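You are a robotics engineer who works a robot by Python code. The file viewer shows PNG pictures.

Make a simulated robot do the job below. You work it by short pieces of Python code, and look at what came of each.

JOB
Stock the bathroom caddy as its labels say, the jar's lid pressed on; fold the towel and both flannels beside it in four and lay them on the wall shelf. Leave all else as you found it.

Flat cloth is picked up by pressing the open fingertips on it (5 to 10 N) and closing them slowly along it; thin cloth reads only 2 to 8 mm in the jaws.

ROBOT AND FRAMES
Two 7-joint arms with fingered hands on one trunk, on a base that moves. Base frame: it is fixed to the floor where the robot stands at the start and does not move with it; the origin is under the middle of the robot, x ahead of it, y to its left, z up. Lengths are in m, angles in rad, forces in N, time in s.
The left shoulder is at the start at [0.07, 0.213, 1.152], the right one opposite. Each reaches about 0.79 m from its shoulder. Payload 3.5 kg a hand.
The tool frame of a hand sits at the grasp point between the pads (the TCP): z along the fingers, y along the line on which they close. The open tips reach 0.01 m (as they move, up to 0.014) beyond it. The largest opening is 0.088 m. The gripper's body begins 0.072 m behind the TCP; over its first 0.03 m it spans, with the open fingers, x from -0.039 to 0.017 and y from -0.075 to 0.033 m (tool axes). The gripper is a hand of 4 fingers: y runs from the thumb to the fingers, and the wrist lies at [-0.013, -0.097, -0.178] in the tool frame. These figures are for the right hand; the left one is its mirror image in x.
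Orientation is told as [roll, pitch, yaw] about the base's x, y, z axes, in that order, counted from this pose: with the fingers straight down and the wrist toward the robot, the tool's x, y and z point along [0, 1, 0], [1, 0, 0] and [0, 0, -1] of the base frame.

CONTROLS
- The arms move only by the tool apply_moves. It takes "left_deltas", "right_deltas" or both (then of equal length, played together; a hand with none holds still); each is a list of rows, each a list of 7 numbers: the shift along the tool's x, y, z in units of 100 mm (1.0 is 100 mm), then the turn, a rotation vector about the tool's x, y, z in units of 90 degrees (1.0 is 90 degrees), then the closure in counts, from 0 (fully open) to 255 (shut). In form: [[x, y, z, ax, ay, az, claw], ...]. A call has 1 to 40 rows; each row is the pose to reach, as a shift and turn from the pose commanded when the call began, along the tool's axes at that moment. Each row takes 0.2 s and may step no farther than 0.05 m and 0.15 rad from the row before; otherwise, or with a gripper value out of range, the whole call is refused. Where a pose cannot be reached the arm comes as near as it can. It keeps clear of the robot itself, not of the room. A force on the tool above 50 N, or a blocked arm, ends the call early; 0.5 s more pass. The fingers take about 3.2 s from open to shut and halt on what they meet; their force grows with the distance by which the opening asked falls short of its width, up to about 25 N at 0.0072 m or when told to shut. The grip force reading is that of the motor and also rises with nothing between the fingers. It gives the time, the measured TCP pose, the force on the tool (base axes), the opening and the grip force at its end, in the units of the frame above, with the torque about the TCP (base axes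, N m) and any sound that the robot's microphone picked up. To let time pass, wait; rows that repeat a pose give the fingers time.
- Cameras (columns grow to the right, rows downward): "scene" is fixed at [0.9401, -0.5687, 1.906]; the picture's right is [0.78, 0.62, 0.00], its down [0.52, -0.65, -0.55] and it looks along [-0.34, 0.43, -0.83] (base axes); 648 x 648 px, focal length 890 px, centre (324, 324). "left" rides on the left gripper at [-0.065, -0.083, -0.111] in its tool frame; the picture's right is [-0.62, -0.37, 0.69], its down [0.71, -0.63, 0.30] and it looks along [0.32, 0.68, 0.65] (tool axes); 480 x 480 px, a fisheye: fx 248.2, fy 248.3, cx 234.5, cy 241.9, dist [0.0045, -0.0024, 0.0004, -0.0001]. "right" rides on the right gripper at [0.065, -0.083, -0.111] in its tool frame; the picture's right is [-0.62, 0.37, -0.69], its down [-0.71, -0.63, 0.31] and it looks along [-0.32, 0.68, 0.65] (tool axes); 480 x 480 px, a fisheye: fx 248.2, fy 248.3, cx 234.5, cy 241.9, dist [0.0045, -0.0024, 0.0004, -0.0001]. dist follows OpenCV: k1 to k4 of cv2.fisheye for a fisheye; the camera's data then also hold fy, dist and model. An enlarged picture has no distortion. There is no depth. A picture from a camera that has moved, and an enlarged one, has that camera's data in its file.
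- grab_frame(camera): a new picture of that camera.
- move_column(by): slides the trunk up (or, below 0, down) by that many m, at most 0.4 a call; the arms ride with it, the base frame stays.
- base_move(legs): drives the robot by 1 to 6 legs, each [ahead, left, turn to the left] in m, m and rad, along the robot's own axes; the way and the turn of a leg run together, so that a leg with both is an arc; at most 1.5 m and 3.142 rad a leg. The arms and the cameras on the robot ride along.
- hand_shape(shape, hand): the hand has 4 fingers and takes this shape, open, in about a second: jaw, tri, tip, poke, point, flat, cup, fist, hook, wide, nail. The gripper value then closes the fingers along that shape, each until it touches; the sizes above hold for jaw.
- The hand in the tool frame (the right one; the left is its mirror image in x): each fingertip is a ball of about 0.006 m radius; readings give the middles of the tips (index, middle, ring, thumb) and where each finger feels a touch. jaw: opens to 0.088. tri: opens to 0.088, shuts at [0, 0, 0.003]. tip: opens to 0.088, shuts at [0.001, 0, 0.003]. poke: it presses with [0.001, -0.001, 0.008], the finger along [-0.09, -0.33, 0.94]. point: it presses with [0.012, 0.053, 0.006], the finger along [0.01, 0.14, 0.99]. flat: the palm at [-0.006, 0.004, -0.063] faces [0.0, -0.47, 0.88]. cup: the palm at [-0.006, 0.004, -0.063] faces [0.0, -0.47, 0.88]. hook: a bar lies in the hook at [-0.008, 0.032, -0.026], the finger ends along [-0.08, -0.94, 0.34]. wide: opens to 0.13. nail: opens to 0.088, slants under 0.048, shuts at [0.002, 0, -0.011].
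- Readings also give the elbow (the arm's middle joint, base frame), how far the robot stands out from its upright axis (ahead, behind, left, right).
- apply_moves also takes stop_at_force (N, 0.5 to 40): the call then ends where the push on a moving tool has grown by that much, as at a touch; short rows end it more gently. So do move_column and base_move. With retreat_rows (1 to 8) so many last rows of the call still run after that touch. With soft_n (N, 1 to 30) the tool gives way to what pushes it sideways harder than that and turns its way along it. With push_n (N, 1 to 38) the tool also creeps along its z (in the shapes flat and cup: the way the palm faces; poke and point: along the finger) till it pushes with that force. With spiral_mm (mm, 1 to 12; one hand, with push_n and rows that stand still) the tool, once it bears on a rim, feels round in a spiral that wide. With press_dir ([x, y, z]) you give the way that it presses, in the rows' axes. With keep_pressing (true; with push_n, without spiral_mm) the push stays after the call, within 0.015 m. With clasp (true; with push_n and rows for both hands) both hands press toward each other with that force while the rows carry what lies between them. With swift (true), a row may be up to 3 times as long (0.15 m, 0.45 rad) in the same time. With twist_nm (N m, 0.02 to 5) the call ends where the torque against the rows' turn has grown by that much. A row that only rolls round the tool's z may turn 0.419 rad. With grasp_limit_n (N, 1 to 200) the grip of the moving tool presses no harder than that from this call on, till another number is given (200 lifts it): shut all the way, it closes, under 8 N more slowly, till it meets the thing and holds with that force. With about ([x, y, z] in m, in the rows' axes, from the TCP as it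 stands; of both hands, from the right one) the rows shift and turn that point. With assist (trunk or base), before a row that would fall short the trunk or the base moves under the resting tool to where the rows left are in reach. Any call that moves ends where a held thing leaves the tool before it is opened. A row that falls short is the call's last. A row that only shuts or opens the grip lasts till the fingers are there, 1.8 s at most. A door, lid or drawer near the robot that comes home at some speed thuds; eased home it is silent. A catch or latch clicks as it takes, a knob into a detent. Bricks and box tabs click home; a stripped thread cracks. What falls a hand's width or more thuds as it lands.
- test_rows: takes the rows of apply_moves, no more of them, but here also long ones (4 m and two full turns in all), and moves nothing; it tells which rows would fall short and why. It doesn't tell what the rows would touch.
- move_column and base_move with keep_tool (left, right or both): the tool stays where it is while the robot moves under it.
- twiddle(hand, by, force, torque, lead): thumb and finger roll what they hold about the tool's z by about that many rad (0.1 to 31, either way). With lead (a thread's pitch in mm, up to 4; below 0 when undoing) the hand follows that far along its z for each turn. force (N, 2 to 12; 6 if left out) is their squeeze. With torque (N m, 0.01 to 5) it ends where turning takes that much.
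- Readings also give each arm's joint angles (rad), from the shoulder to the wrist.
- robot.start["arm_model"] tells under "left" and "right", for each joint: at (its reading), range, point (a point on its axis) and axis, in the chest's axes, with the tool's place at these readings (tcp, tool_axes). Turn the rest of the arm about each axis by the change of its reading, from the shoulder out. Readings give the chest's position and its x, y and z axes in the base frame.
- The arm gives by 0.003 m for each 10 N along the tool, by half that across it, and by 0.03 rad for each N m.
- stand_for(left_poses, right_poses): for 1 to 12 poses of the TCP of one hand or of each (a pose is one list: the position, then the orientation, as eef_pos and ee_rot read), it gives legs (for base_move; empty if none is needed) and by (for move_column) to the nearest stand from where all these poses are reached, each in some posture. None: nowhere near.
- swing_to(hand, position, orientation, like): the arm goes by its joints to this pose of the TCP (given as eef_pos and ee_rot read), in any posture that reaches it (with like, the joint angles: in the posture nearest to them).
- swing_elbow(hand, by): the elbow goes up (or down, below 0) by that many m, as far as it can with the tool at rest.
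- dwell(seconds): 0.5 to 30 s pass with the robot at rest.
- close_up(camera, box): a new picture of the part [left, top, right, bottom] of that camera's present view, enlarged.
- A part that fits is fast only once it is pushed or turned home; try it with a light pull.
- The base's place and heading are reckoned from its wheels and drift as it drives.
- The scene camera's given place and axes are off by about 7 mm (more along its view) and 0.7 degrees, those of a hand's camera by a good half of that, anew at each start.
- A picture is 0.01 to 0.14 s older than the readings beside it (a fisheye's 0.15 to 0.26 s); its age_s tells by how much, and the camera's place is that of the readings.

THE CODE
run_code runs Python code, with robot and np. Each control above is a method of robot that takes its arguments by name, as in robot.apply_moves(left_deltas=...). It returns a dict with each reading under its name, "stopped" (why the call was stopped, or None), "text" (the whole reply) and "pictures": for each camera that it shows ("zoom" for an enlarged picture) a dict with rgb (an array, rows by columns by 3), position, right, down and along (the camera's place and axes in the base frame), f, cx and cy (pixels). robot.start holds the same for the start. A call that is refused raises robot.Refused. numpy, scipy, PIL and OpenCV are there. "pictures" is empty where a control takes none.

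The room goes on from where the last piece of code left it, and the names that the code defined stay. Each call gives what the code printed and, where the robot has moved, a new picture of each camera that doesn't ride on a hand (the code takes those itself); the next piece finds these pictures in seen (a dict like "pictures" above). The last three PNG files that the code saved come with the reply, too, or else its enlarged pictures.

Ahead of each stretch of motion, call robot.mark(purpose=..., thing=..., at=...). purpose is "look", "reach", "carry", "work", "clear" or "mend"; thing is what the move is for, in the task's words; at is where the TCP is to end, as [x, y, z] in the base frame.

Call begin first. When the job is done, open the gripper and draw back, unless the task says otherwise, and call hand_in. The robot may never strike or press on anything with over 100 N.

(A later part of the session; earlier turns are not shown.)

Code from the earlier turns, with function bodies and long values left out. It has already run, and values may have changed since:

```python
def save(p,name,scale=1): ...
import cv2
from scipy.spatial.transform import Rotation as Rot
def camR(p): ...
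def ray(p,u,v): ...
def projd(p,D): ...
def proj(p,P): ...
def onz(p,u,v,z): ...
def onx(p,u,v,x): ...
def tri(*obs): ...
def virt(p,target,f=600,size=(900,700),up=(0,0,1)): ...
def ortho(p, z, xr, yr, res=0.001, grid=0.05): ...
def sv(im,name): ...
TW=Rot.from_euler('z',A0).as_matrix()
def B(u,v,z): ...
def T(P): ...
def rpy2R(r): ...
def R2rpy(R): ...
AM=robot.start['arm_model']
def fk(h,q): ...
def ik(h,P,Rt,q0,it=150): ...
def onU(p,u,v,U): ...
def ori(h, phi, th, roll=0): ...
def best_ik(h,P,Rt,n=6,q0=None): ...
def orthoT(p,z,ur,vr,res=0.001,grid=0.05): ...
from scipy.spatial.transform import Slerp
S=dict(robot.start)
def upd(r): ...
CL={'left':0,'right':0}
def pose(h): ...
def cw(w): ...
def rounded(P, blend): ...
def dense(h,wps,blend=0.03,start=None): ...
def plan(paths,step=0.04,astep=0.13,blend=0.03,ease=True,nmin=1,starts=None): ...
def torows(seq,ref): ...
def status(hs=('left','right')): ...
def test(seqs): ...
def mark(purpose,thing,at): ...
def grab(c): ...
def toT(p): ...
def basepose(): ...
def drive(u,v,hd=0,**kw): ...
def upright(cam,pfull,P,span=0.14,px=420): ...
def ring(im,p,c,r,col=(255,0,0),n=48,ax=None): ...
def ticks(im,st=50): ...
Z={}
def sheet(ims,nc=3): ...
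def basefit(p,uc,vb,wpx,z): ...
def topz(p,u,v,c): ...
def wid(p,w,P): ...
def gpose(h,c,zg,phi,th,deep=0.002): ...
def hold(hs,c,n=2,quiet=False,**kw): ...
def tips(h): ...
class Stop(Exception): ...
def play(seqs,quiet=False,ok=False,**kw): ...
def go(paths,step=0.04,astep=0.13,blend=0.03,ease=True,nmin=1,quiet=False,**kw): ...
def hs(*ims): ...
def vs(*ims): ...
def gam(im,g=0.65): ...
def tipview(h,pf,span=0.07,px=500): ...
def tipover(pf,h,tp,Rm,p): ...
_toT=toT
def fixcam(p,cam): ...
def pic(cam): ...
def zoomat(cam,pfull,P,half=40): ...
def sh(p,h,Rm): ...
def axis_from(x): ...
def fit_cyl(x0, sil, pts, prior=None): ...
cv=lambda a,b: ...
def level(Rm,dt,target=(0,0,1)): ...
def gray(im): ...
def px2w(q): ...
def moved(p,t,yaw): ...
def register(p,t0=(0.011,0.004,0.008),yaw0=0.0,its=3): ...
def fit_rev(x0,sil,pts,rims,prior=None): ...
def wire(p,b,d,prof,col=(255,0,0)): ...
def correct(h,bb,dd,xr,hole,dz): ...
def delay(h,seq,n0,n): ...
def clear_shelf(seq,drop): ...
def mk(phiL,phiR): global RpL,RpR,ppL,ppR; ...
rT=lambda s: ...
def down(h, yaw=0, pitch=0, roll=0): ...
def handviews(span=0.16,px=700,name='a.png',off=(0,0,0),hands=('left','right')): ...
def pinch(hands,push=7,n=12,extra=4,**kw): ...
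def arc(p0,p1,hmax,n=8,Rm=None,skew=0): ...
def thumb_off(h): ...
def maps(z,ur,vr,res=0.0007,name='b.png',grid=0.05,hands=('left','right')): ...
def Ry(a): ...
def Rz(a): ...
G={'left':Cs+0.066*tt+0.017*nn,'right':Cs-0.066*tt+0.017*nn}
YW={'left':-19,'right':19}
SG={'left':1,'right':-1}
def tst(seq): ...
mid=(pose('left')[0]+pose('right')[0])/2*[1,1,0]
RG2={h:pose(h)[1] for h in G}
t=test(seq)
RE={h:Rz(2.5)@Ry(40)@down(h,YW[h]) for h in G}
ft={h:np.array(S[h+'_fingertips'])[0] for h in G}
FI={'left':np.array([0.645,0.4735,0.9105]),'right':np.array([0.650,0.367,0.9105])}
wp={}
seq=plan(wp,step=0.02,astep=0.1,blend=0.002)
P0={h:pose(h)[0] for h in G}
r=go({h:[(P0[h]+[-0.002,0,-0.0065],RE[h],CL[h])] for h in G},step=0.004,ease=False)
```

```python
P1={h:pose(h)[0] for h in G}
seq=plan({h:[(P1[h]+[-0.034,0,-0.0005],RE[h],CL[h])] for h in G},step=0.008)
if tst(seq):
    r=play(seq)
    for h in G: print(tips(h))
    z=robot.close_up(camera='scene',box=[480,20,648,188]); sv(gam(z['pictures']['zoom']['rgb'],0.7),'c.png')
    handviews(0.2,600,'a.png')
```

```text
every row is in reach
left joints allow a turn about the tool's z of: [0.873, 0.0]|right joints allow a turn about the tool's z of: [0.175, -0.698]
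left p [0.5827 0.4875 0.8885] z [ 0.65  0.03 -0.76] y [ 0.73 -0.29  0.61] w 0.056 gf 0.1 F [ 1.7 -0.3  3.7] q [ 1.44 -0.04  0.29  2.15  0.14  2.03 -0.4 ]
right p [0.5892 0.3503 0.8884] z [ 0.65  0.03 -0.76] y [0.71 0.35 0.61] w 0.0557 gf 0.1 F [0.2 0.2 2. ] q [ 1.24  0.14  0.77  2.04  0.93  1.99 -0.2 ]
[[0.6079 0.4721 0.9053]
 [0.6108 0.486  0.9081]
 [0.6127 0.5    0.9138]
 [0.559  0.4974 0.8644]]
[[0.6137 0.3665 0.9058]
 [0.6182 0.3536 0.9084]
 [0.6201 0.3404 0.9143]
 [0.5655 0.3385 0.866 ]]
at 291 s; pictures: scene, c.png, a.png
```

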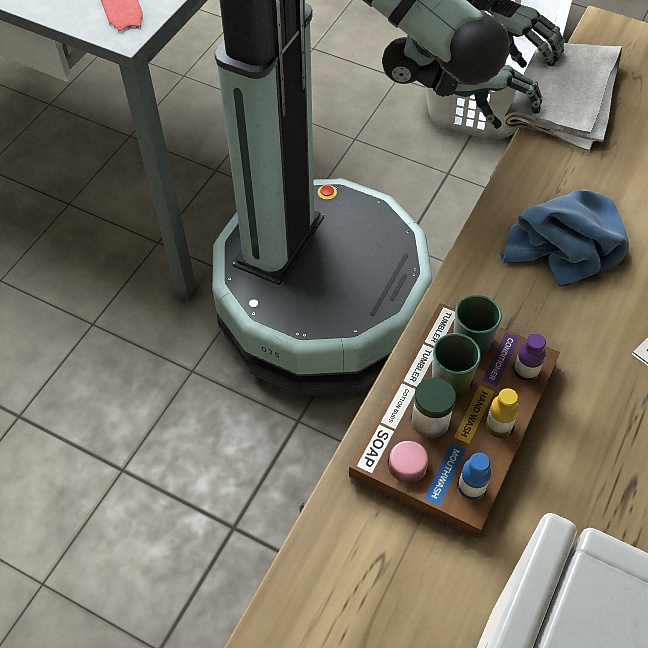

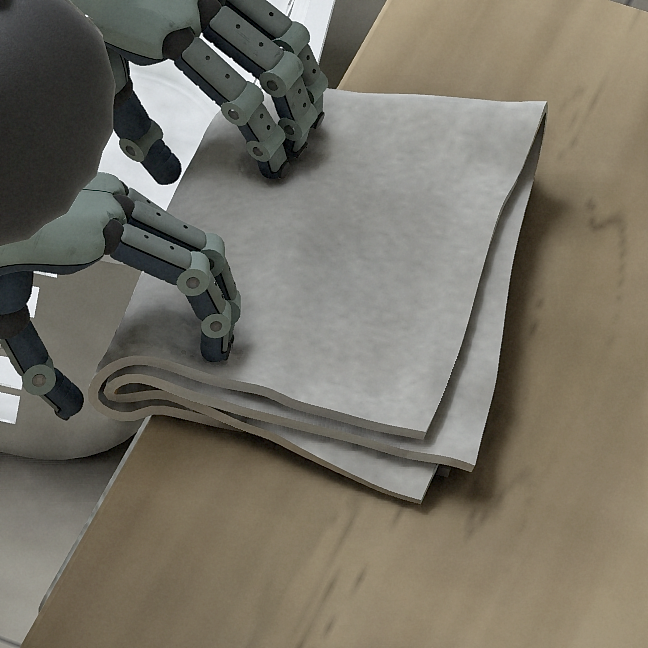

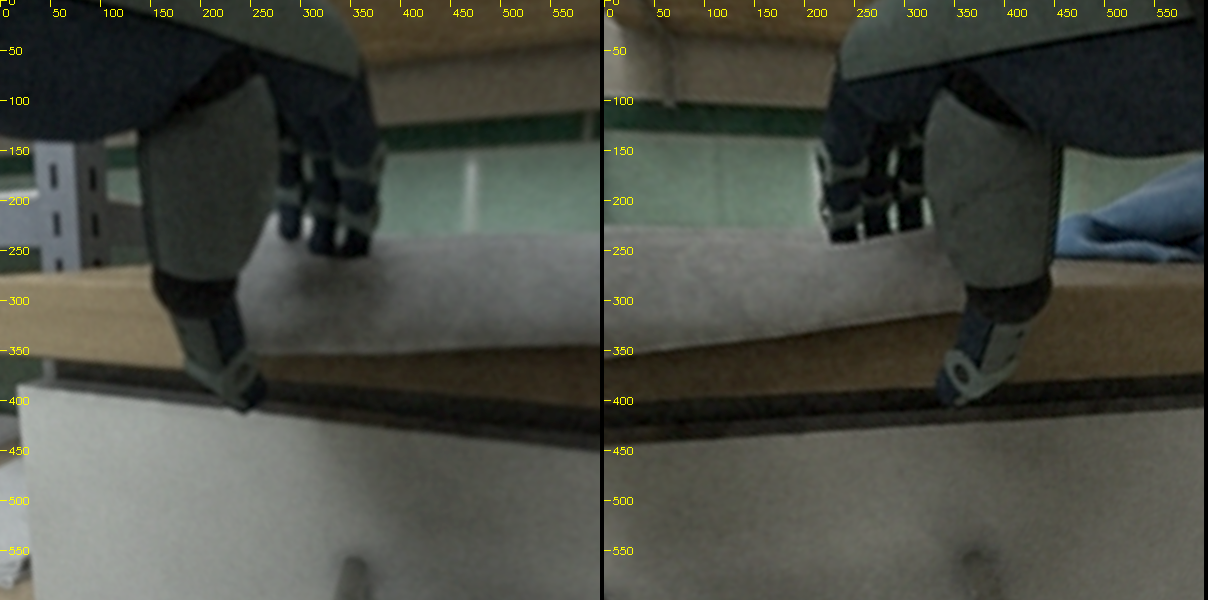

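```python
P1={h:pose(h)[0] for h in G}
seq={}
for h in G:
    Rm=pose(h)[1]; y=Rm[:,1]; w0=S[h+'_opening'] if h+'_opening' in S else 0.056
    rows=[]
    ws=[0.056,0.056]+list(np.linspace(0.056,0.011,10)[1:])
    du=np.interp(np.arange(len(ws)),[0,1,5,10],[0.003,0.006,0.006,0.001] if h=='left' else [0,0,0,-0.004])
    dz=np.interp(np.arange(len(ws)),[0,1,10],[0.0005,0.001,0.002])
    for w,a_,b_ in zip(ws,du,dz):
        rows.append((P1[h]+y*(0.056-w)/2+[a_,0,b_],Rm,cw(w)))
    rows+= [(rows[-1][0],Rm,255)]*4
    seq[h]=rows
mark('reach','towel',seq['right'][-1][0])
if tst(seq):
    r=play(seq)
    for h in G: print(tips(h))
    z=robot.close_up(camera='scene',box=[480,20,648,188]); sv(gam(z['pictures']['zoom']['rgb'],0.7),'c.png')
    handviews(0.2,600,'a.png')
```

```text
every row is in reach
left joints allow a turn about the tool's z of: [0.698, -0.175]|right joints allow a turn about the tool's z of: [0.175, -0.698]
left p [0.5992 0.4807 0.9036] z [ 0.65  0.03 -0.76] y [ 0.74 -0.29  0.61] w 0.0061 gf 24.8 F [ 1.8 -0.5  3.5] q [ 1.51 -0.02  0.33  2.18  0.14  1.97 -0.44]
right p [0.6005 0.3574 0.903 ] z [ 0.64  0.03 -0.77] y [0.71 0.35 0.61] w 0.0147 gf 24.8 F [-0.3  0.8 -0.5] q [ 1.28  0.15  0.82  2.07  0.93  1.94 -0.24]
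[[0.6082 0.4736 0.9073]
 [0.6119 0.488  0.9094]
 [0.6086 0.5018 0.9113]
 [0.5935 0.4831 0.8966]]
[[0.6122 0.3702 0.908 ]
 [0.617  0.3547 0.9128]
 [0.617  0.3397 0.9137]
 [0.5981 0.3605 0.903 ]]
at 295 s; pictures: scene, c.png, a.png
```

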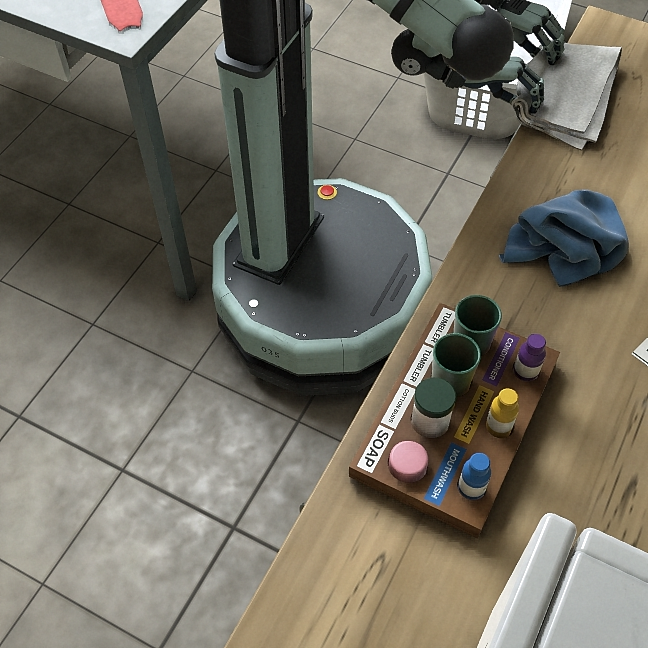

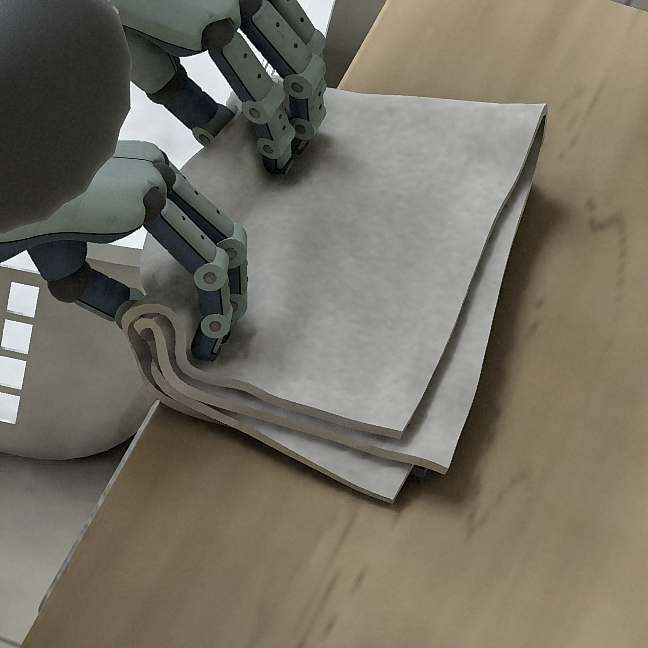

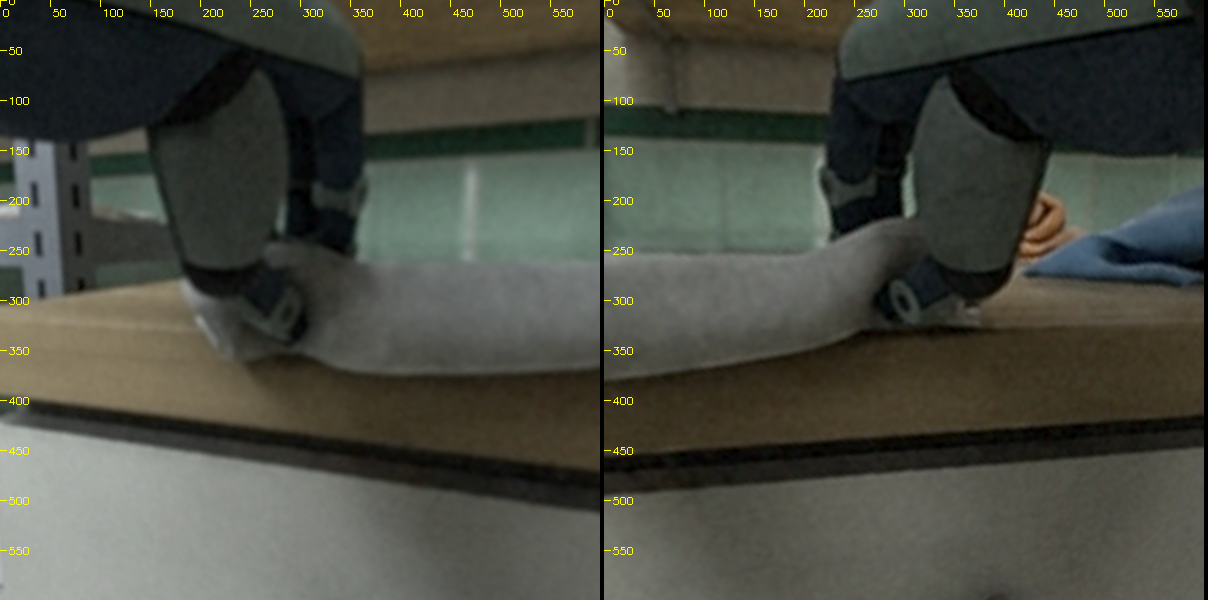

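```python
h='left'; Rm=RE[h]
def tcp_for_thumb(th,w,Rm): return np.array(th)-Rm@np.array([0,-(w/2+0.0065),0.002])
th0=tips(h)[3]
key=[((0.585,0.486,0.888),0.022),((0.575,0.490,0.876),0.042),((0.568,0.493,0.865),0.062),((0.570,0.494,0.861),0.072),((0.580,0.494,0.861),0.074),((0.588,0.494,0.864),0.074),
     ((0.590,0.494,0.873),0.074),((0.591,0.494,0.883),0.070),((0.592,0.494,0.892),0.064),((0.593,0.494,0.897),0.056),((0.593,0.494,0.898),0.048),((0.593,0.494,0.898),0.040),((0.593,0.493,0.898),0.032),((0.593,0.493,0.898),0.024),((0.593,0.492,0.898),0.018),((0.593,0.492,0.898),0.013)]
# the fingers need time: add in-between rows while opening
rows=[]
prev=(th0,0.006)
for i,(th,w) in enumerate(key):
    k=2 if i<3 else 1
    for f in np.linspace(0,1,k+1)[1:]:
        t_=np.array(prev[0])+(np.array(th)-prev[0])*f; w_=prev[1]+(w-prev[1])*f
        rows.append((tcp_for_thumb(t_,w_,Rm),Rm,cw(w_)))
    prev=(np.array(th),w)
for q in rows: print(q[0], q[0]+Rm@np.array([-0.005,(0.088*(1-q[2]/255))/2+0.006,0.003]))
seqA={'left':rows[:10]}; seqB={'left':rows[10:]+[(rows[-1][0],Rm,255)]*4}
mark('mend','towel',rows[-1][0])
if tst({'left':rows}):
    play(seqA); print(tips('left'))
    z=robot.close_up(camera='scene',box=[480,20,648,188]); sv(gam(z['pictures']['zoom']['rgb'],0.7),'c.png')
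    handviews(0.2,600,'a.png')
```

```text
[0.5979 0.4805 0.902 ] [0.6084 0.472  0.9066]
[0.5966 0.4808 0.9002] [0.6101 0.4711 0.9072]
[0.5953 0.4813 0.8972] [0.6124 0.4702 0.9072]
[0.594  0.4819 0.8942] [0.6148 0.4692 0.9073]
[0.5942 0.4819 0.8918] [0.6187 0.4678 0.9079]
[0.5944 0.4819 0.8893] [0.6226 0.4664 0.9085]
[0.6001 0.4815 0.8884] [0.6319 0.4644 0.9105]
[0.6108 0.4812 0.889 ] [0.6434 0.4638 0.9118]
[0.6188 0.4812 0.892 ] [0.6514 0.4638 0.9148]
[0.6208 0.4812 0.901 ] [0.6534 0.4638 0.9238]
[0.6203 0.4818 0.9098] [0.6515 0.465  0.9313]
[0.6191 0.4826 0.9169] [0.648  0.4668 0.9367]
[0.6172 0.4838 0.9195] [0.6431 0.4691 0.9368]
[0.6142 0.485  0.9181] [0.6372 0.4715 0.933 ]
[0.6113 0.4862 0.9156] [0.6313 0.4738 0.9281]
[0.6083 0.4863 0.9132] [0.6254 0.4752 0.9232]
[0.6054 0.4875 0.9108] [0.6195 0.4775 0.9184]
[0.6032 0.4874 0.909 ] [0.6151 0.4783 0.9147]
[0.6013 0.4881 0.9074] [0.6114 0.4798 0.9117]
every row is in reach
left joints allow a turn about the tool's z of: [0.524, -0.349]
left p [0.6215 0.482  0.9   ] z [ 0.64  0.03 -0.77] y [ 0.74 -0.29  0.6 ] w 0.0736 gf 0.1 F [1.8 0.6 0.5] q [ 1.55 -0.02  0.32  2.14  0.14  1.88 -0.43]
[[0.6553 0.4642 0.9234]
 [0.6574 0.4779 0.9261]
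 [0.658  0.4909 0.9306]
 [0.5903 0.4953 0.8725]]
at 298 s; pictures: scene, c.png, a.png
```

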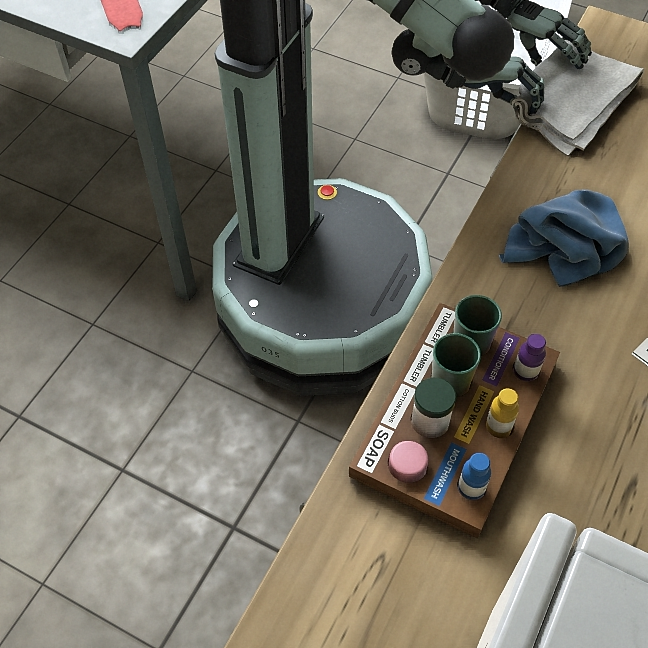

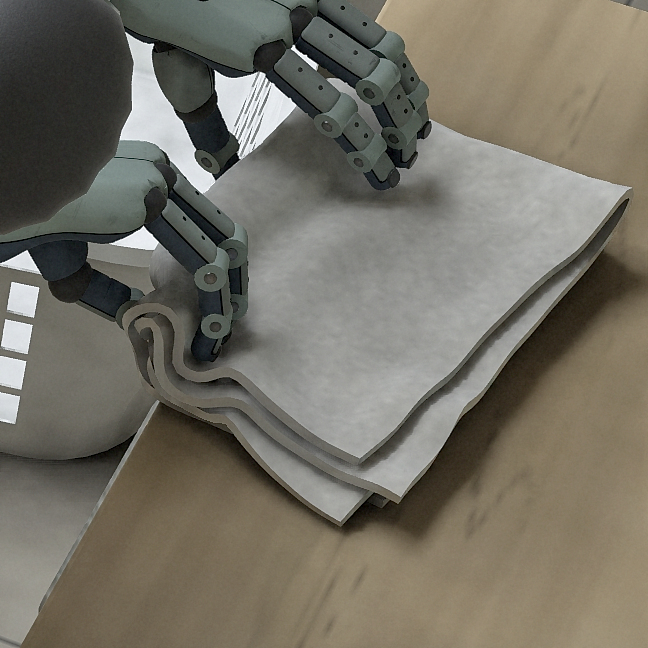

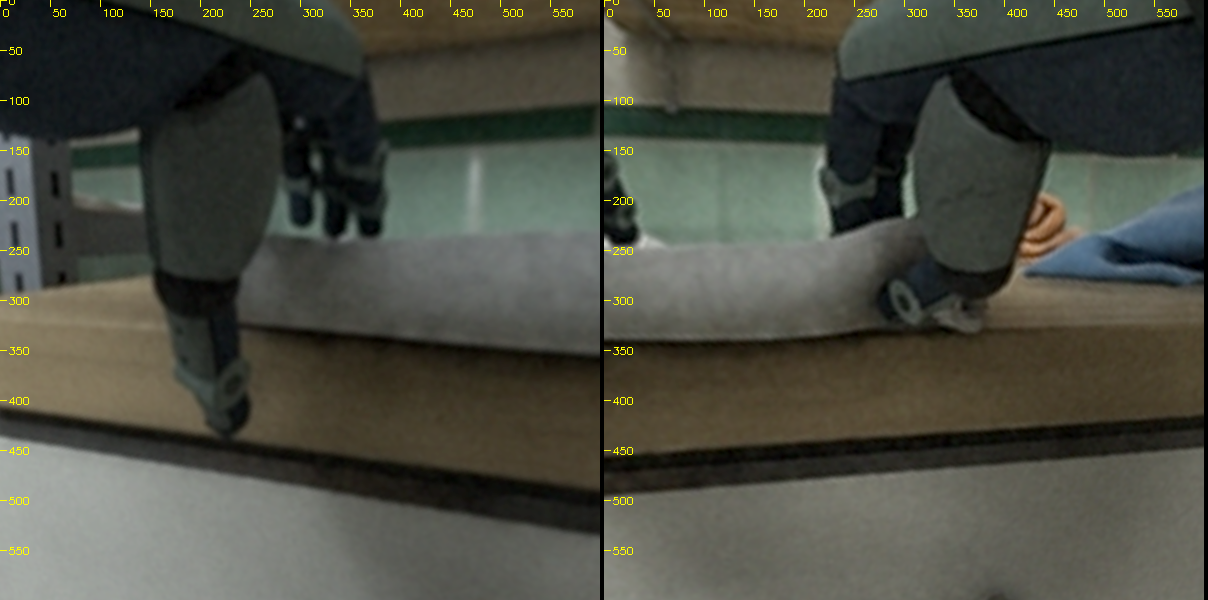

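```python
def szoom(box):
    z=robot.close_up(camera='scene',box=[int(b) for b in box])['pictures']['zoom']; return z
z=szoom([500,20,648,168]); print({k:v for k,v in z.items() if k!='rgb'}); print({k:v for k,v in pic('scene').items() if k!='rgb'})
```

```text
{'position': array([ 0.9402, -0.5687,  1.906 ]), 'right': array([0.7846, 0.6201, 0.    ]), 'down': array([ 0.5168, -0.6539, -0.5525]), 'along': array([-0.3426,  0.4335, -0.8335]), 'f': 3897.6, 'cx': -770.6, 'cy': 1331.0, 'age_s': 0.027}
{'position': array([ 0.8181, -0.7336,  1.906 ]), 'right': array([0.8862, 0.4634, 0.    ]), 'down': array([ 0.3862, -0.7386, -0.5525]), 'along': array([-0.256 ,  0.4896, -0.8335]), 'f': 890.2, 'cx': 324.0, 'cy': 324.0, 'age_s': 0.027}
at 298 s; pictures: 616_zoom.png
```

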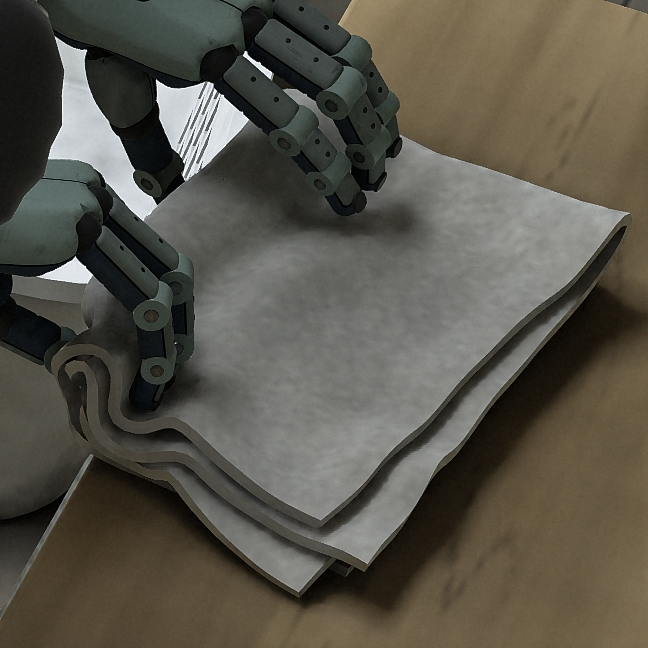

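```python
SOFF=np.array([0.017,0.018,0.007])
def szoom(box):
    z=_toT(robot.close_up(camera='scene',box=[int(b) for b in box])['pictures']['zoom']); z['position']=z['position']-SOFF; return z
z=szoom([500,20,648,168])
for h in G: print(h,proj(z,tips(h)))
# seen tip centres: left index (346,204), right ring (145,398)
for P,(u,v) in ((tips('left')[0],(346,203)),(tips('right')[2],(145,398))):
    print(P,onz(z,u,v,P[2])-P)
im=gam(z['rgb'],0.7).copy()
for h in G:
    for q in proj(z,tips(h)): cv2.circle(im,(int(q[0]),int(q[1])),3,(255,0,0),-1)
sv(hs(im,gam(ortho(z,0.905,(0.54,0.80),(0.27,0.60),0.0004,0.02),0.7)),'a.png')
```

```text
left [[400.0681 211.447 ]
 [418.8941 185.4949]
 [434.6283 155.5593]
 [232.0036 215.1426]]
right [[195.3396 362.1158]
 [195.9842 382.8688]
 [182.1865 406.8283]
 [146.9731 376.6492]]
[0.6553 0.4642 0.9234] [-0.0192 -0.0048  0.    ]
[0.6173 0.3398 0.9136] [-0.0134 -0.0019  0.    ]
at 298 s; pictures: a.png
```

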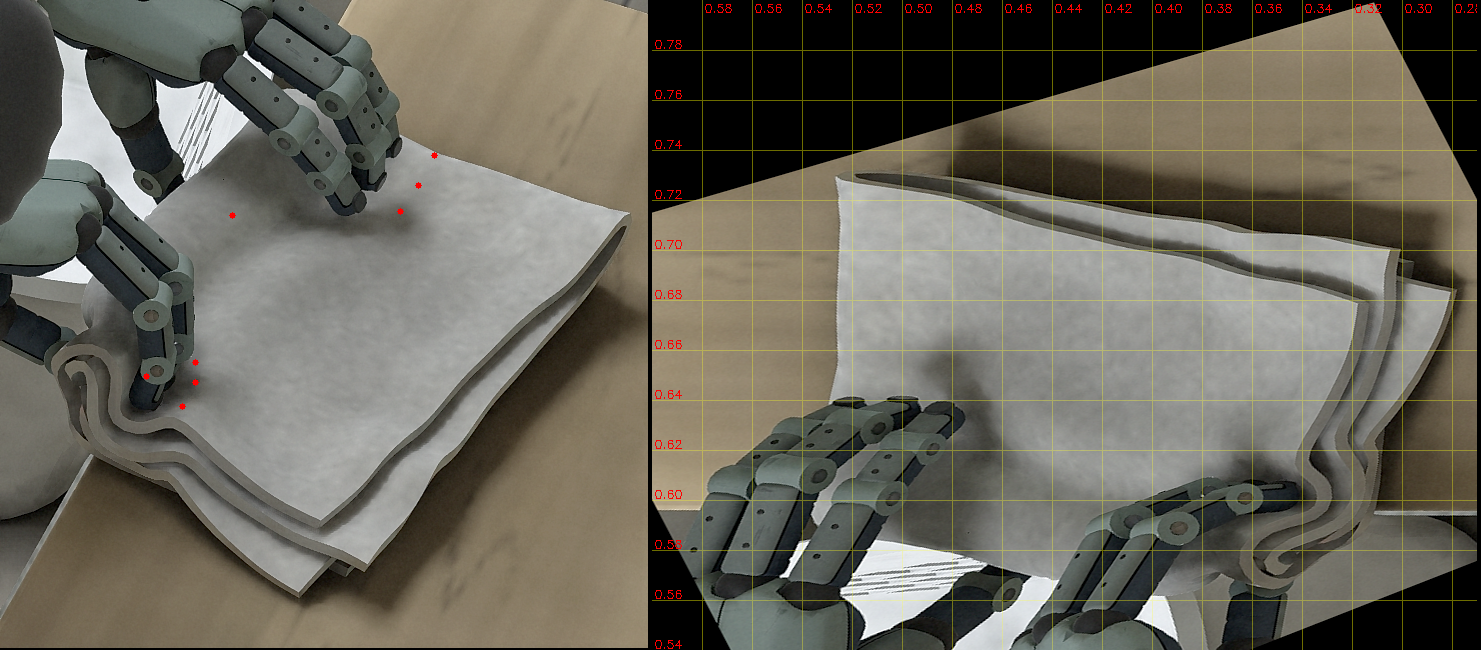

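```python
SOFF=np.array([0.001,0.015,0.007])
h='left'; Rm=RE[h]
def tcp_for_index(ix,w,Rm,h): return np.array(ix)-Rm@np.array([-0.005*SG[h],w/2+0.006,0.003])
wp=[(tcp_for_index((0.647,0.471,0.918),0.058,Rm,h),Rm,cw(0.058)),(tcp_for_index((0.638,0.475,0.9055),0.052,Rm,h),Rm,cw(0.052)),(tcp_for_index((0.6135,0.477,0.9055),0.052,Rm,h),Rm,cw(0.052))]
seq=plan({h:wp},step=0.007,blend=0.003)
mark('mend','towel',wp[-1][0])
if tst(seq):
    play(seq); print(tips('left'))
    z=szoom([500,20,648,168]); sv(hs(gam(z['rgb'],0.7),gam(ortho(z,0.905,(0.54,0.80),(0.27,0.60),0.0004,0.02),0.7)),'c.png')
    handviews(0.2,600,'a.png')
```

```text
every row is in reach
left joints allow a turn about the tool's z of: [1.047, 0.0]
left p [0.5897 0.4912 0.8903] z [ 0.65  0.02 -0.76] y [ 0.73 -0.3   0.61] w 0.0538 gf 0.0 F [ 2.3 -0.   3.6] q [ 1.47 -0.05  0.27  2.16  0.15  2.   -0.38]
[[0.6149 0.4772 0.9063]
 [0.6174 0.4903 0.9082]
 [0.6185 0.5037 0.9153]
 [0.5668 0.5012 0.868 ]]
at 301 s; pictures: scene, c.png, a.png
```

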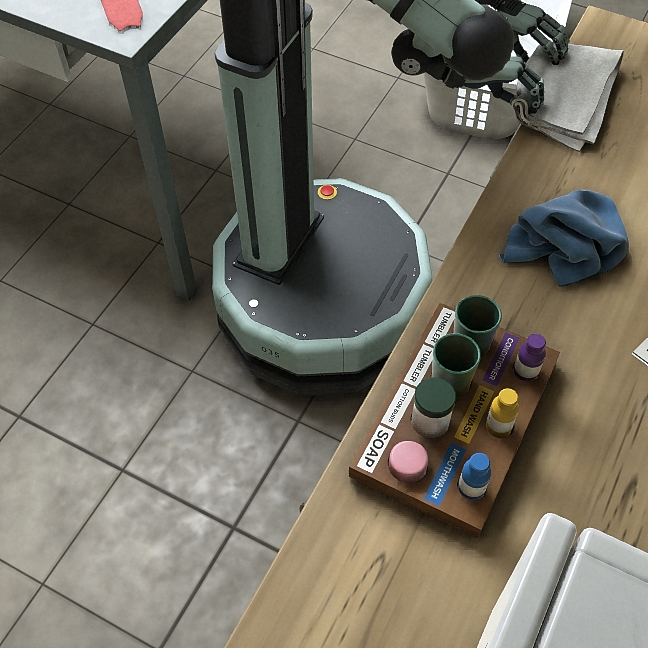

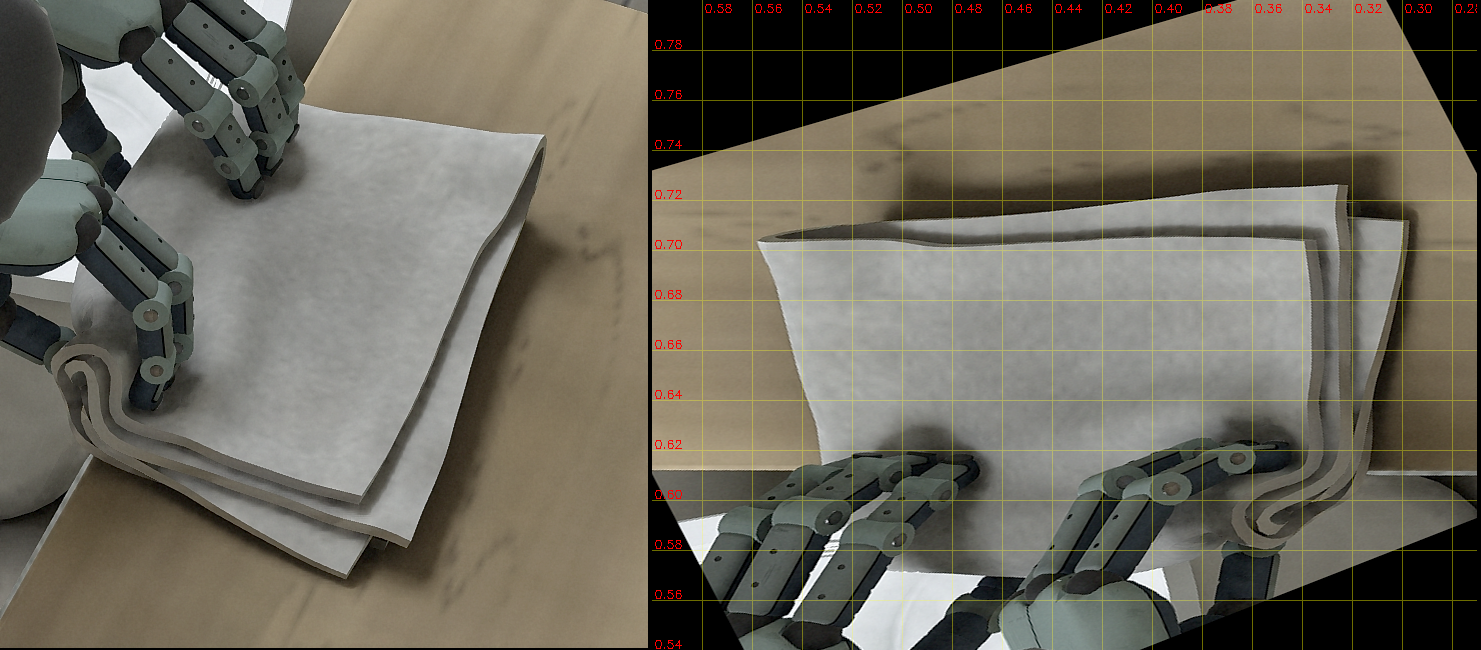

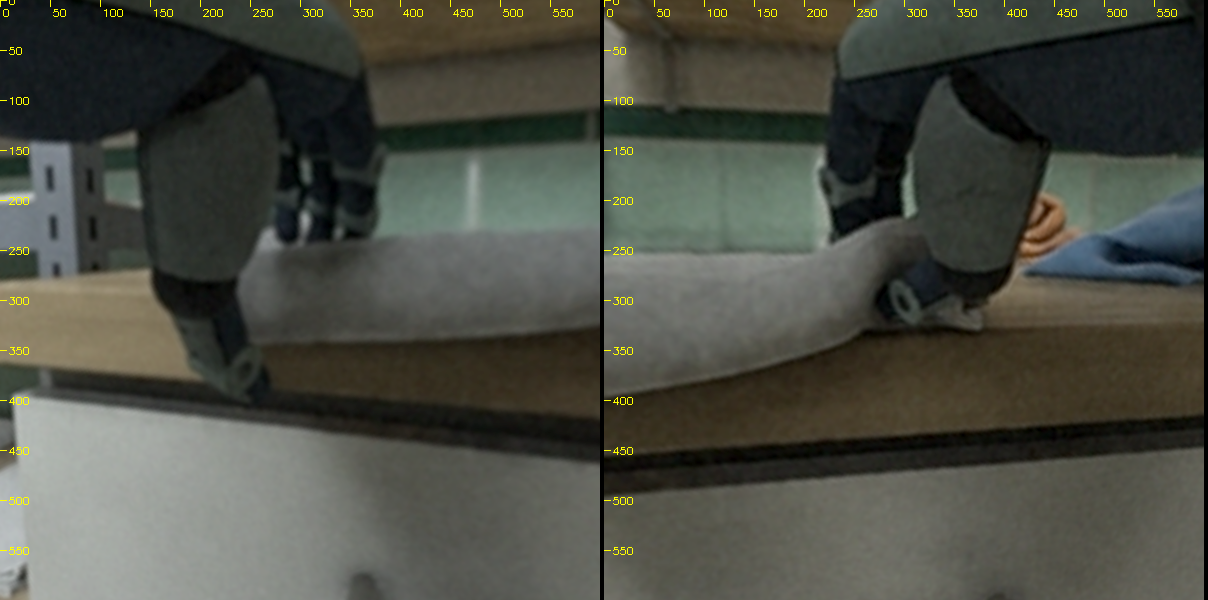

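```python
h='left'; Rm=pose(h)[1]; P1=pose(h)[0]; y=Rm[:,1]
ws=list(np.linspace(0.052,0.012,10)[1:])
du=np.interp(np.arange(9),[0,3,8],[0.001,0.001,-0.004]); dz=np.interp(np.arange(9),[0,2,6,8],[0.0005,0.002,0.007,0.007])
rows=[(P1+y*(0.052-w)/2+[a_,0,b_],Rm,cw(w)) for w,a_,b_ in zip(ws,du,dz)]
rows+=[(rows[-1][0],Rm,255)]*4
mark('reach','towel',rows[-1][0])
if tst({h:rows}):
    play({h:rows}); print(tips('left')); status()
    z=szoom([500,20,648,168]); sv(gam(z['rgb'],0.7),'c.png')
    handviews(0.2,600,'a.png')
```

```text
every row is in reach
left joints allow a turn about the tool's z of: [0.698, -0.175]
left p [0.5996 0.485  0.9084] z [ 0.64  0.02 -0.76] y [ 0.73 -0.3   0.61] w 0.0096 gf 24.9 F [1.9 0.9 0.6] q [ 1.54 -0.03  0.31  2.2   0.14  1.97 -0.42]
[[0.6101 0.4763 0.9117]
 [0.6129 0.4894 0.9145]
 [0.6102 0.5045 0.9166]
 [0.5961 0.4858 0.9047]]
left p [0.5996 0.485  0.9084] z [ 0.64  0.02 -0.76] y [ 0.73 -0.3   0.61] w 0.0096 gf 24.9 F [1.9 0.9 0.6] q [ 1.54 -0.03  0.31  2.2   0.14  1.97 -0.42]
right p [0.6006 0.3576 0.9029] z [ 0.64  0.03 -0.77] y [0.71 0.35 0.61] w 0.0147 gf 25.0 F [-0.6  0.2 -0.4] q [ 1.28  0.15  0.82  2.07  0.93  1.94 -0.25]
at 305 s; pictures: scene, c.png, a.png
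```

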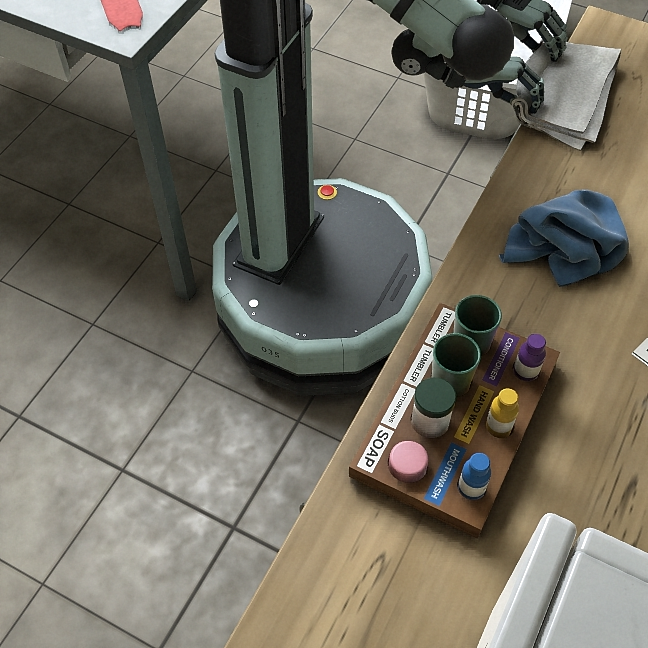

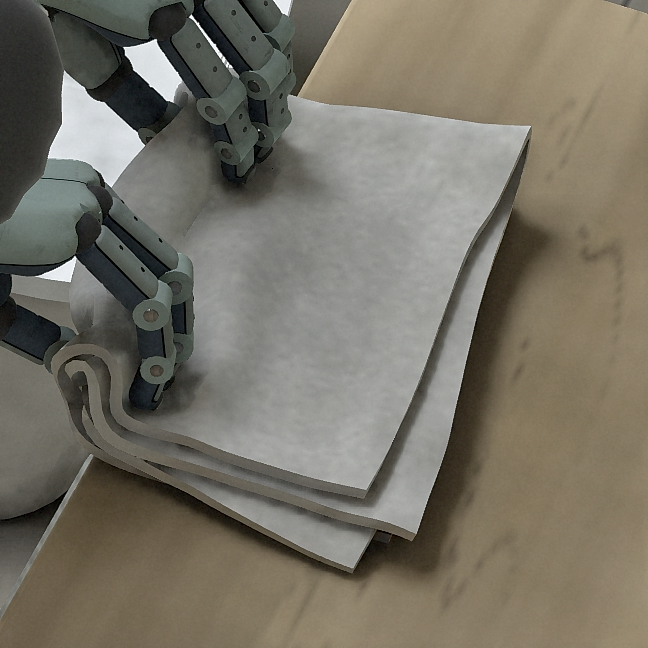

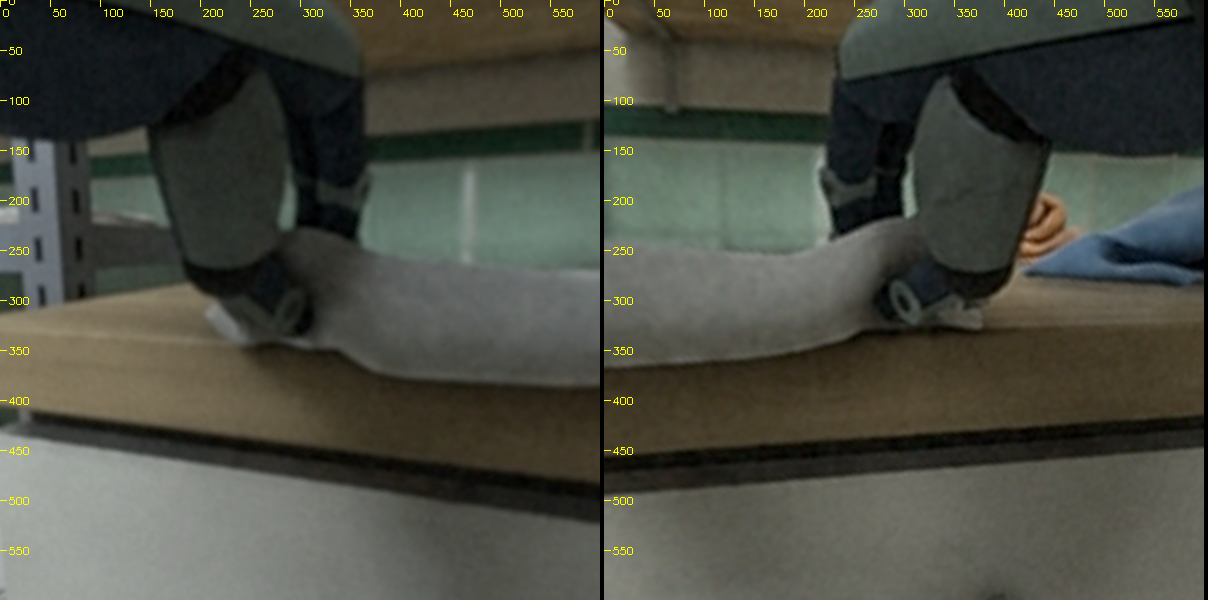

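```python
mid=(pose('left')[0]+pose('right')[0])/2; half=np.linalg.norm((pose('left')[0]-pose('right')[0])[:2])/2-0.0005; print(mid,half)
def two(u,z,pit,v=None,c=255):
    v=mid[1] if v is None else v
    return {h:((u,v+SG[h]*half,z),Rz(1.5)@Ry(pit)@down(h,YW[h]),c) for h in G}
def twopath(lst): return {h:[d[h] for d in lst] for h in G}
mark('carry','towel',(0.985,0.357,1.228))
seq=plan(twopath([two(0.607,0.94,40),two(0.645,1.0,35),two(0.71,1.09,30)]),step=0.02)
if tst(seq):
    play(seq)
    handviews(0.3,600,'a.png',off=(0.0,0,-0.05))
    z=szoom([470,0,648,178]); sv(gam(z['rgb'],0.7),'c.png')
```

```text
[0.6001 0.4213 0.9057] 0.06320849629366553
every row is in reach
left joints allow a turn about the tool's z of: [0.0, 0.0]|right joints allow a turn about the tool's z of: [0.698, 0.0]
left p [0.7106 0.4853 1.0894] z [ 0.5   0.01 -0.87] y [ 0.83 -0.3   0.47] w 0.0038 gf 25.0 F [ 1.5  0.3 -0.3] q [ 0.37  0.42  2.52  2.35 -0.28  1.39 -2.96]
right p [0.7099 0.3594 1.0895] z [ 0.51  0.01 -0.86] y [0.81 0.35 0.48] w 0.0122 gf 25.4 F [-0.7  0.2 -1.4] q [ 0.62  0.34  2.49  2.24  0.77  1.43 -1.95]
at 309 s; pictures: scene, a.png, c.png
```

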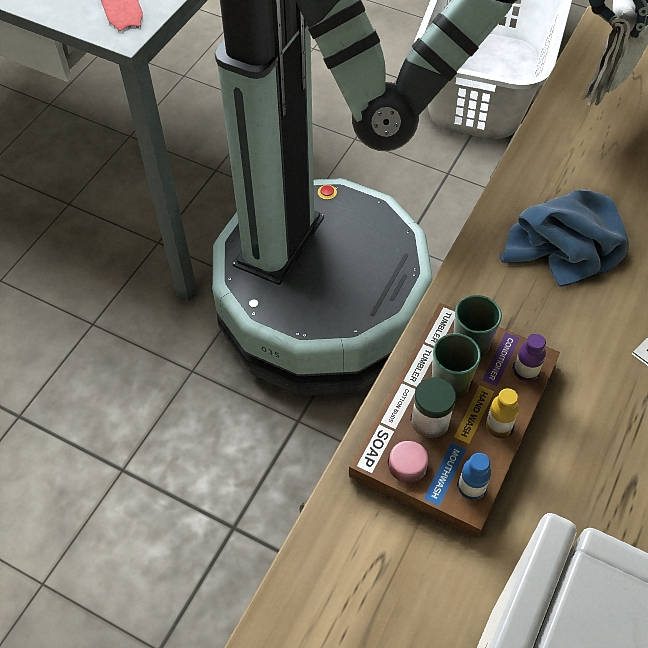

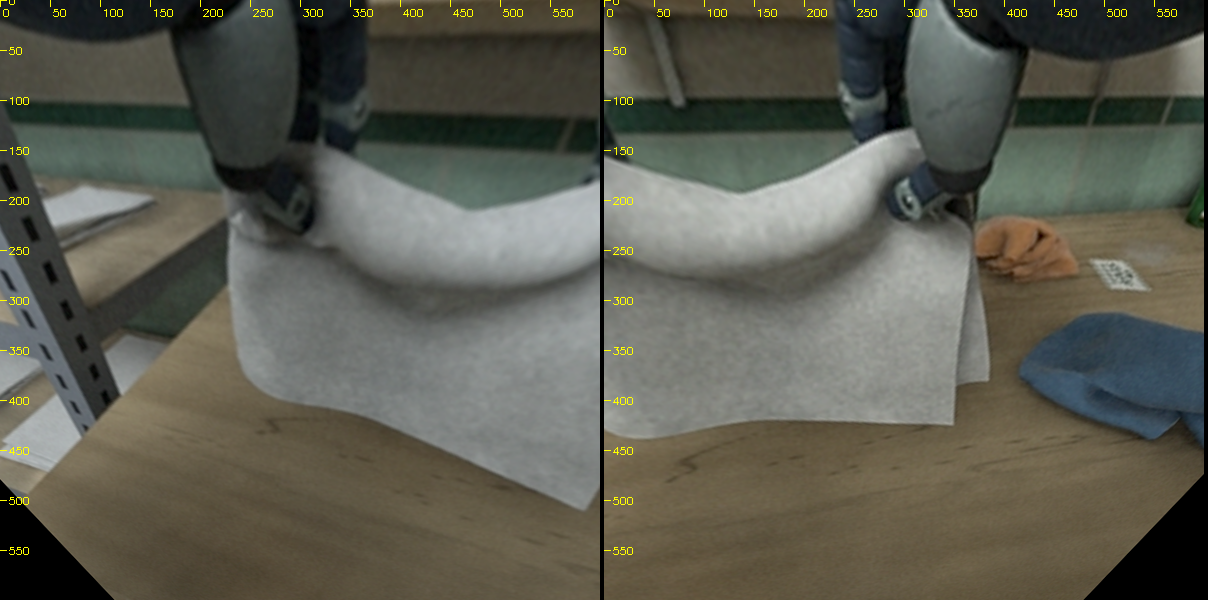

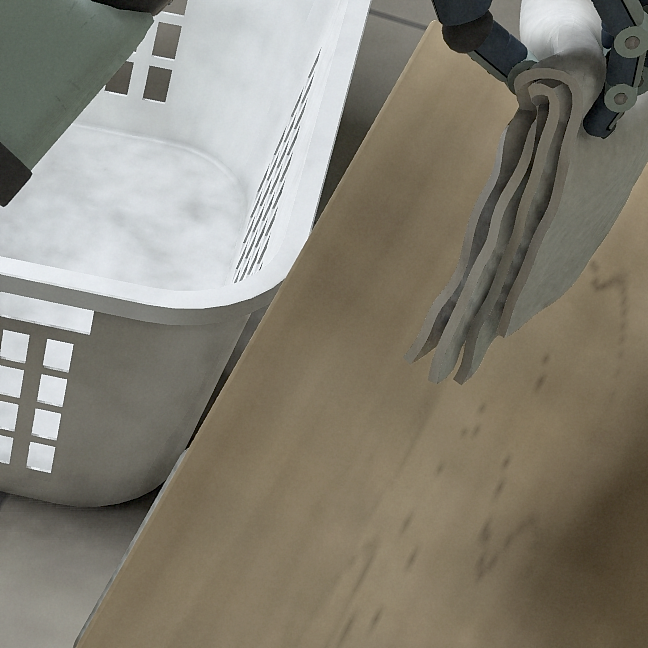

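```python
print('bottom corner',tri((Z['leftv'],585,510),(Z['rightv'],349,424)))
mark('carry','towel',(0.985,0.357,1.228))
b=basepose(); drive(0.288,b[1],-0.007); status()
mid=(pose('left')[0]+pose('right')[0])/2; print(mid)
up=[two(0.85,1.24,30),two(0.875,1.375,35),two(1.02,1.375,45),two(1.115,1.36,55)]
dn=[two(1.11,1.335,55),two(1.075,1.295,45),two(1.03,1.26,32),two(0.995,1.235,20)]
seq=plan(twopath(up+dn),step=0.04); print(len(seq['left'])); test(seq)
```

```text
bottom corner (array([0.6956, 0.3308, 0.9489]), [0.0014, 0.0014])
base [ 0.2858  0.3932 -0.009 ] None
left p [0.7899 0.4866 1.0883] z [ 0.5   0.01 -0.87] y [ 0.83 -0.3   0.47] w 0.0032 gf 24.7 F [ 1.8  0.5 -0.4] q [ 0.37  0.42  2.52  2.35 -0.28  1.39 -2.96]
right p [0.7894 0.3602 1.0884] z [ 0.5   0.01 -0.87] y [0.81 0.35 0.47] w 0.0118 gf 24.9 F [-0.3 -0.3 -0.9] q [ 0.6   0.32  2.52  2.24  0.77  1.43 -1.97]
[0.7897 0.4234 1.0884]
21
21 rows: left hand would fall short: row 2, 3, 4, 5, 6, 7, 8, 9, 10, 11, 12, 13, 14, 15, 16, 17, 18, 19, 20, 21 (row 2: joint 3, 7 at its end (1 is at the shoulder); short by 0.039 m and 0.0 rad; another posture of the arm reaches the last pose; with assist the robot looks for a place from which the rows are in reach)
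right hand would fall short: row 4, 5, 6, 7, 8, 9, 10, 11, 12, 13, 14, 15, 16, 17, 18, 19, 20, 21 (row 4: joint 3, 7 at its end (1 is at the shoulder); short by 0.03 m and 0.017 rad; another posture of the arm reaches the last pose; with assist the robot looks for a place from which the rows are in reach)
left fingertips at the last pose, as now bent (base frame): [[0.897, 0.654, 1.236], [0.895, 0.671, 1.237], [0.89, 0.685, 1.239], [0.878, 0.66, 1.232]]
right fingertips at the last pose, as now bent (base frame): [[0.921, 0.549, 1.238], [0.926, 0.539, 1.239], [0.929, 0.524, 1.242], [0.906, 0.539, 1.237]]
at 311 s; pictures: scene
```

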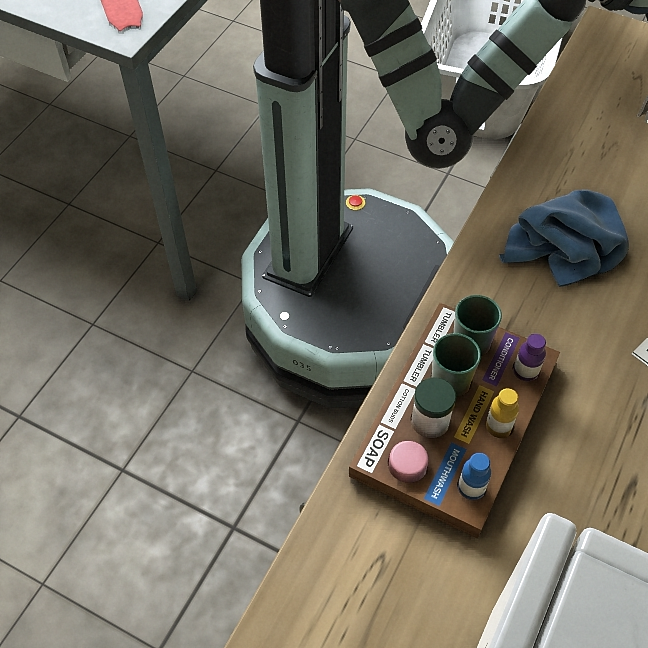

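```python
print({k:v for k,v in S.items() if 'elbow' in k or 'chest' in k or 'joint' in k})
def chest():
    pos=np.array(S['chest position']) if 'chest position' in S else None
    return pos
print([k for k in S])
```

```text
{'left_joint angles': [0.374, 0.424, 2.517, 2.351, -0.279, 1.389, -2.955], 'left_elbow': [0.3419, 0.7862, 1.0168], 'right_joint angles': [0.597, 0.323, 2.519, 2.238, 0.771, 1.433, -1.972], 'right_elbow': [0.5061, 0.1959, 1.043], 'chest position': [0.2143, 0.4387, 1.2654], 'chest axes': [[0.984, 0.1781, -0.0046], [-0.1781, 0.984, 0.0], [0.0046, 0.0008, 1.0]], "left joints allow a turn about the tool's z of": [0.0, 0.0], "right joints allow a turn about the tool's z of": [0.698, 0.0]}
['stopped', 'text', 't', 'left_eef_pos', 'left_ee_rot', 'left_ft_force', 'left_moment', 'left_grip_width', 'left_grasp_force', 'left_shape', 'left_fingertips', 'left_joint angles', 'left_elbow', 'right_eef_pos', 'right_ee_rot', 'right_ft_force', 'right_moment', 'right_grip_width', 'right_grasp_force', 'right_shape', 'right_fingertips', 'right_joint angles', 'right_elbow', 'trunk travel left (down, up)', 'robot x, y, heading', 'stands out', 'chest position', 'chest axes', 'pictures', 'arm_model', "left joints allow a turn about the tool's z of", "right joints allow a turn about the tool's z of", 'left_mean force', 'left_touch', 'right_mean force', 'right_touch', 'stopped in row 3 (right hand)', 'heard', 'stopped in row 6 (left hand)', 'stopped in row 10 (right hand)']
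at 311 s; pictures: none, as the robot has not moved
```

```python
def toChest(P,Rm):
    C=np.array(S['chest axes']); o=np.array(S['chest position'])
    return C@(TW@P-o), C@TW@Rm
def fromChest(p):
    C=np.array(S['chest axes']); o=np.array(S['chest position']); return T(C.T@p+o)
def nulltrace(h,sign,n=120,q=None,st=0.05):
    q=np.array(S[h+'_joint angles']) if q is None else q.copy(); P,Rt,_,_=fk(h,q); rg=np.array(AM[h]['range']); out=[]; prev=None
    for k in range(n):
        p,Rc,pts,axs=fk(h,q); J=np.vstack([np.cross(axs,p-pts).T,axs.T]); v=np.linalg.svd(J)[2][-1]
        if prev is None:
            dz=fk(h,q+1e-3*v)[2][3][2]-pts[3][2]; v*=np.sign(dz)*sign
        elif v@prev<0: v=-v
        prev=v; q=q+st*v
        for i in range(4):
            p,Rc,pts,axs=fk(h,q); e=np.r_[P-p,Rot.from_matrix(Rt@Rc.T).as_rotvec()]; J=np.vstack([np.cross(axs,p-pts).T,axs.T]); q=q+np.linalg.pinv(J)@e
        out.append((q.copy(),fromChest(pts[3])))
        if (q<rg[:,0]).any() or (q>rg[:,1]).any(): break
    return out
for h in G:
    print(h,fromChest(fk(h,S[h+'_joint angles'])[0]),pose(h)[0])
    tr=nulltrace(h,1)
    for q,e in tr[::8]+[tr[-1]]: print('  ',q.round(2),e.round(3))
```

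```text
left [0.7875 0.4875 1.0897] [0.7899 0.4866 1.0883]
   [ 0.38  0.43  2.5   2.35 -0.32  1.39 -2.98] [0.485 0.71  1.018]
   [ 0.4   0.44  2.46  2.35 -0.4   1.39 -3.03] [0.488 0.713 1.02 ]
right [0.7869 0.3608 1.0905] [0.7894 0.3602 1.0884]
   [ 0.6   0.33  2.51  2.24  0.73  1.43 -2.  ] [0.535 0.097 1.043]
   [ 0.61  0.39  2.4   2.25  0.41  1.43 -2.21] [0.533 0.083 1.047]
   [ 0.63  0.43  2.29  2.25  0.1   1.42 -2.42] [0.535 0.073 1.053]
   [ 0.68  0.46  2.17  2.25 -0.22  1.42 -2.62] [0.541 0.068 1.061]
   [ 0.73  0.47  2.04  2.25 -0.53  1.43 -2.83] [0.55  0.067 1.07 ]
   [ 0.79  0.46  1.93  2.24 -0.8   1.43 -3.01] [0.56  0.071 1.078]
at 311 s; pictures: none, as the robot has not moved
```

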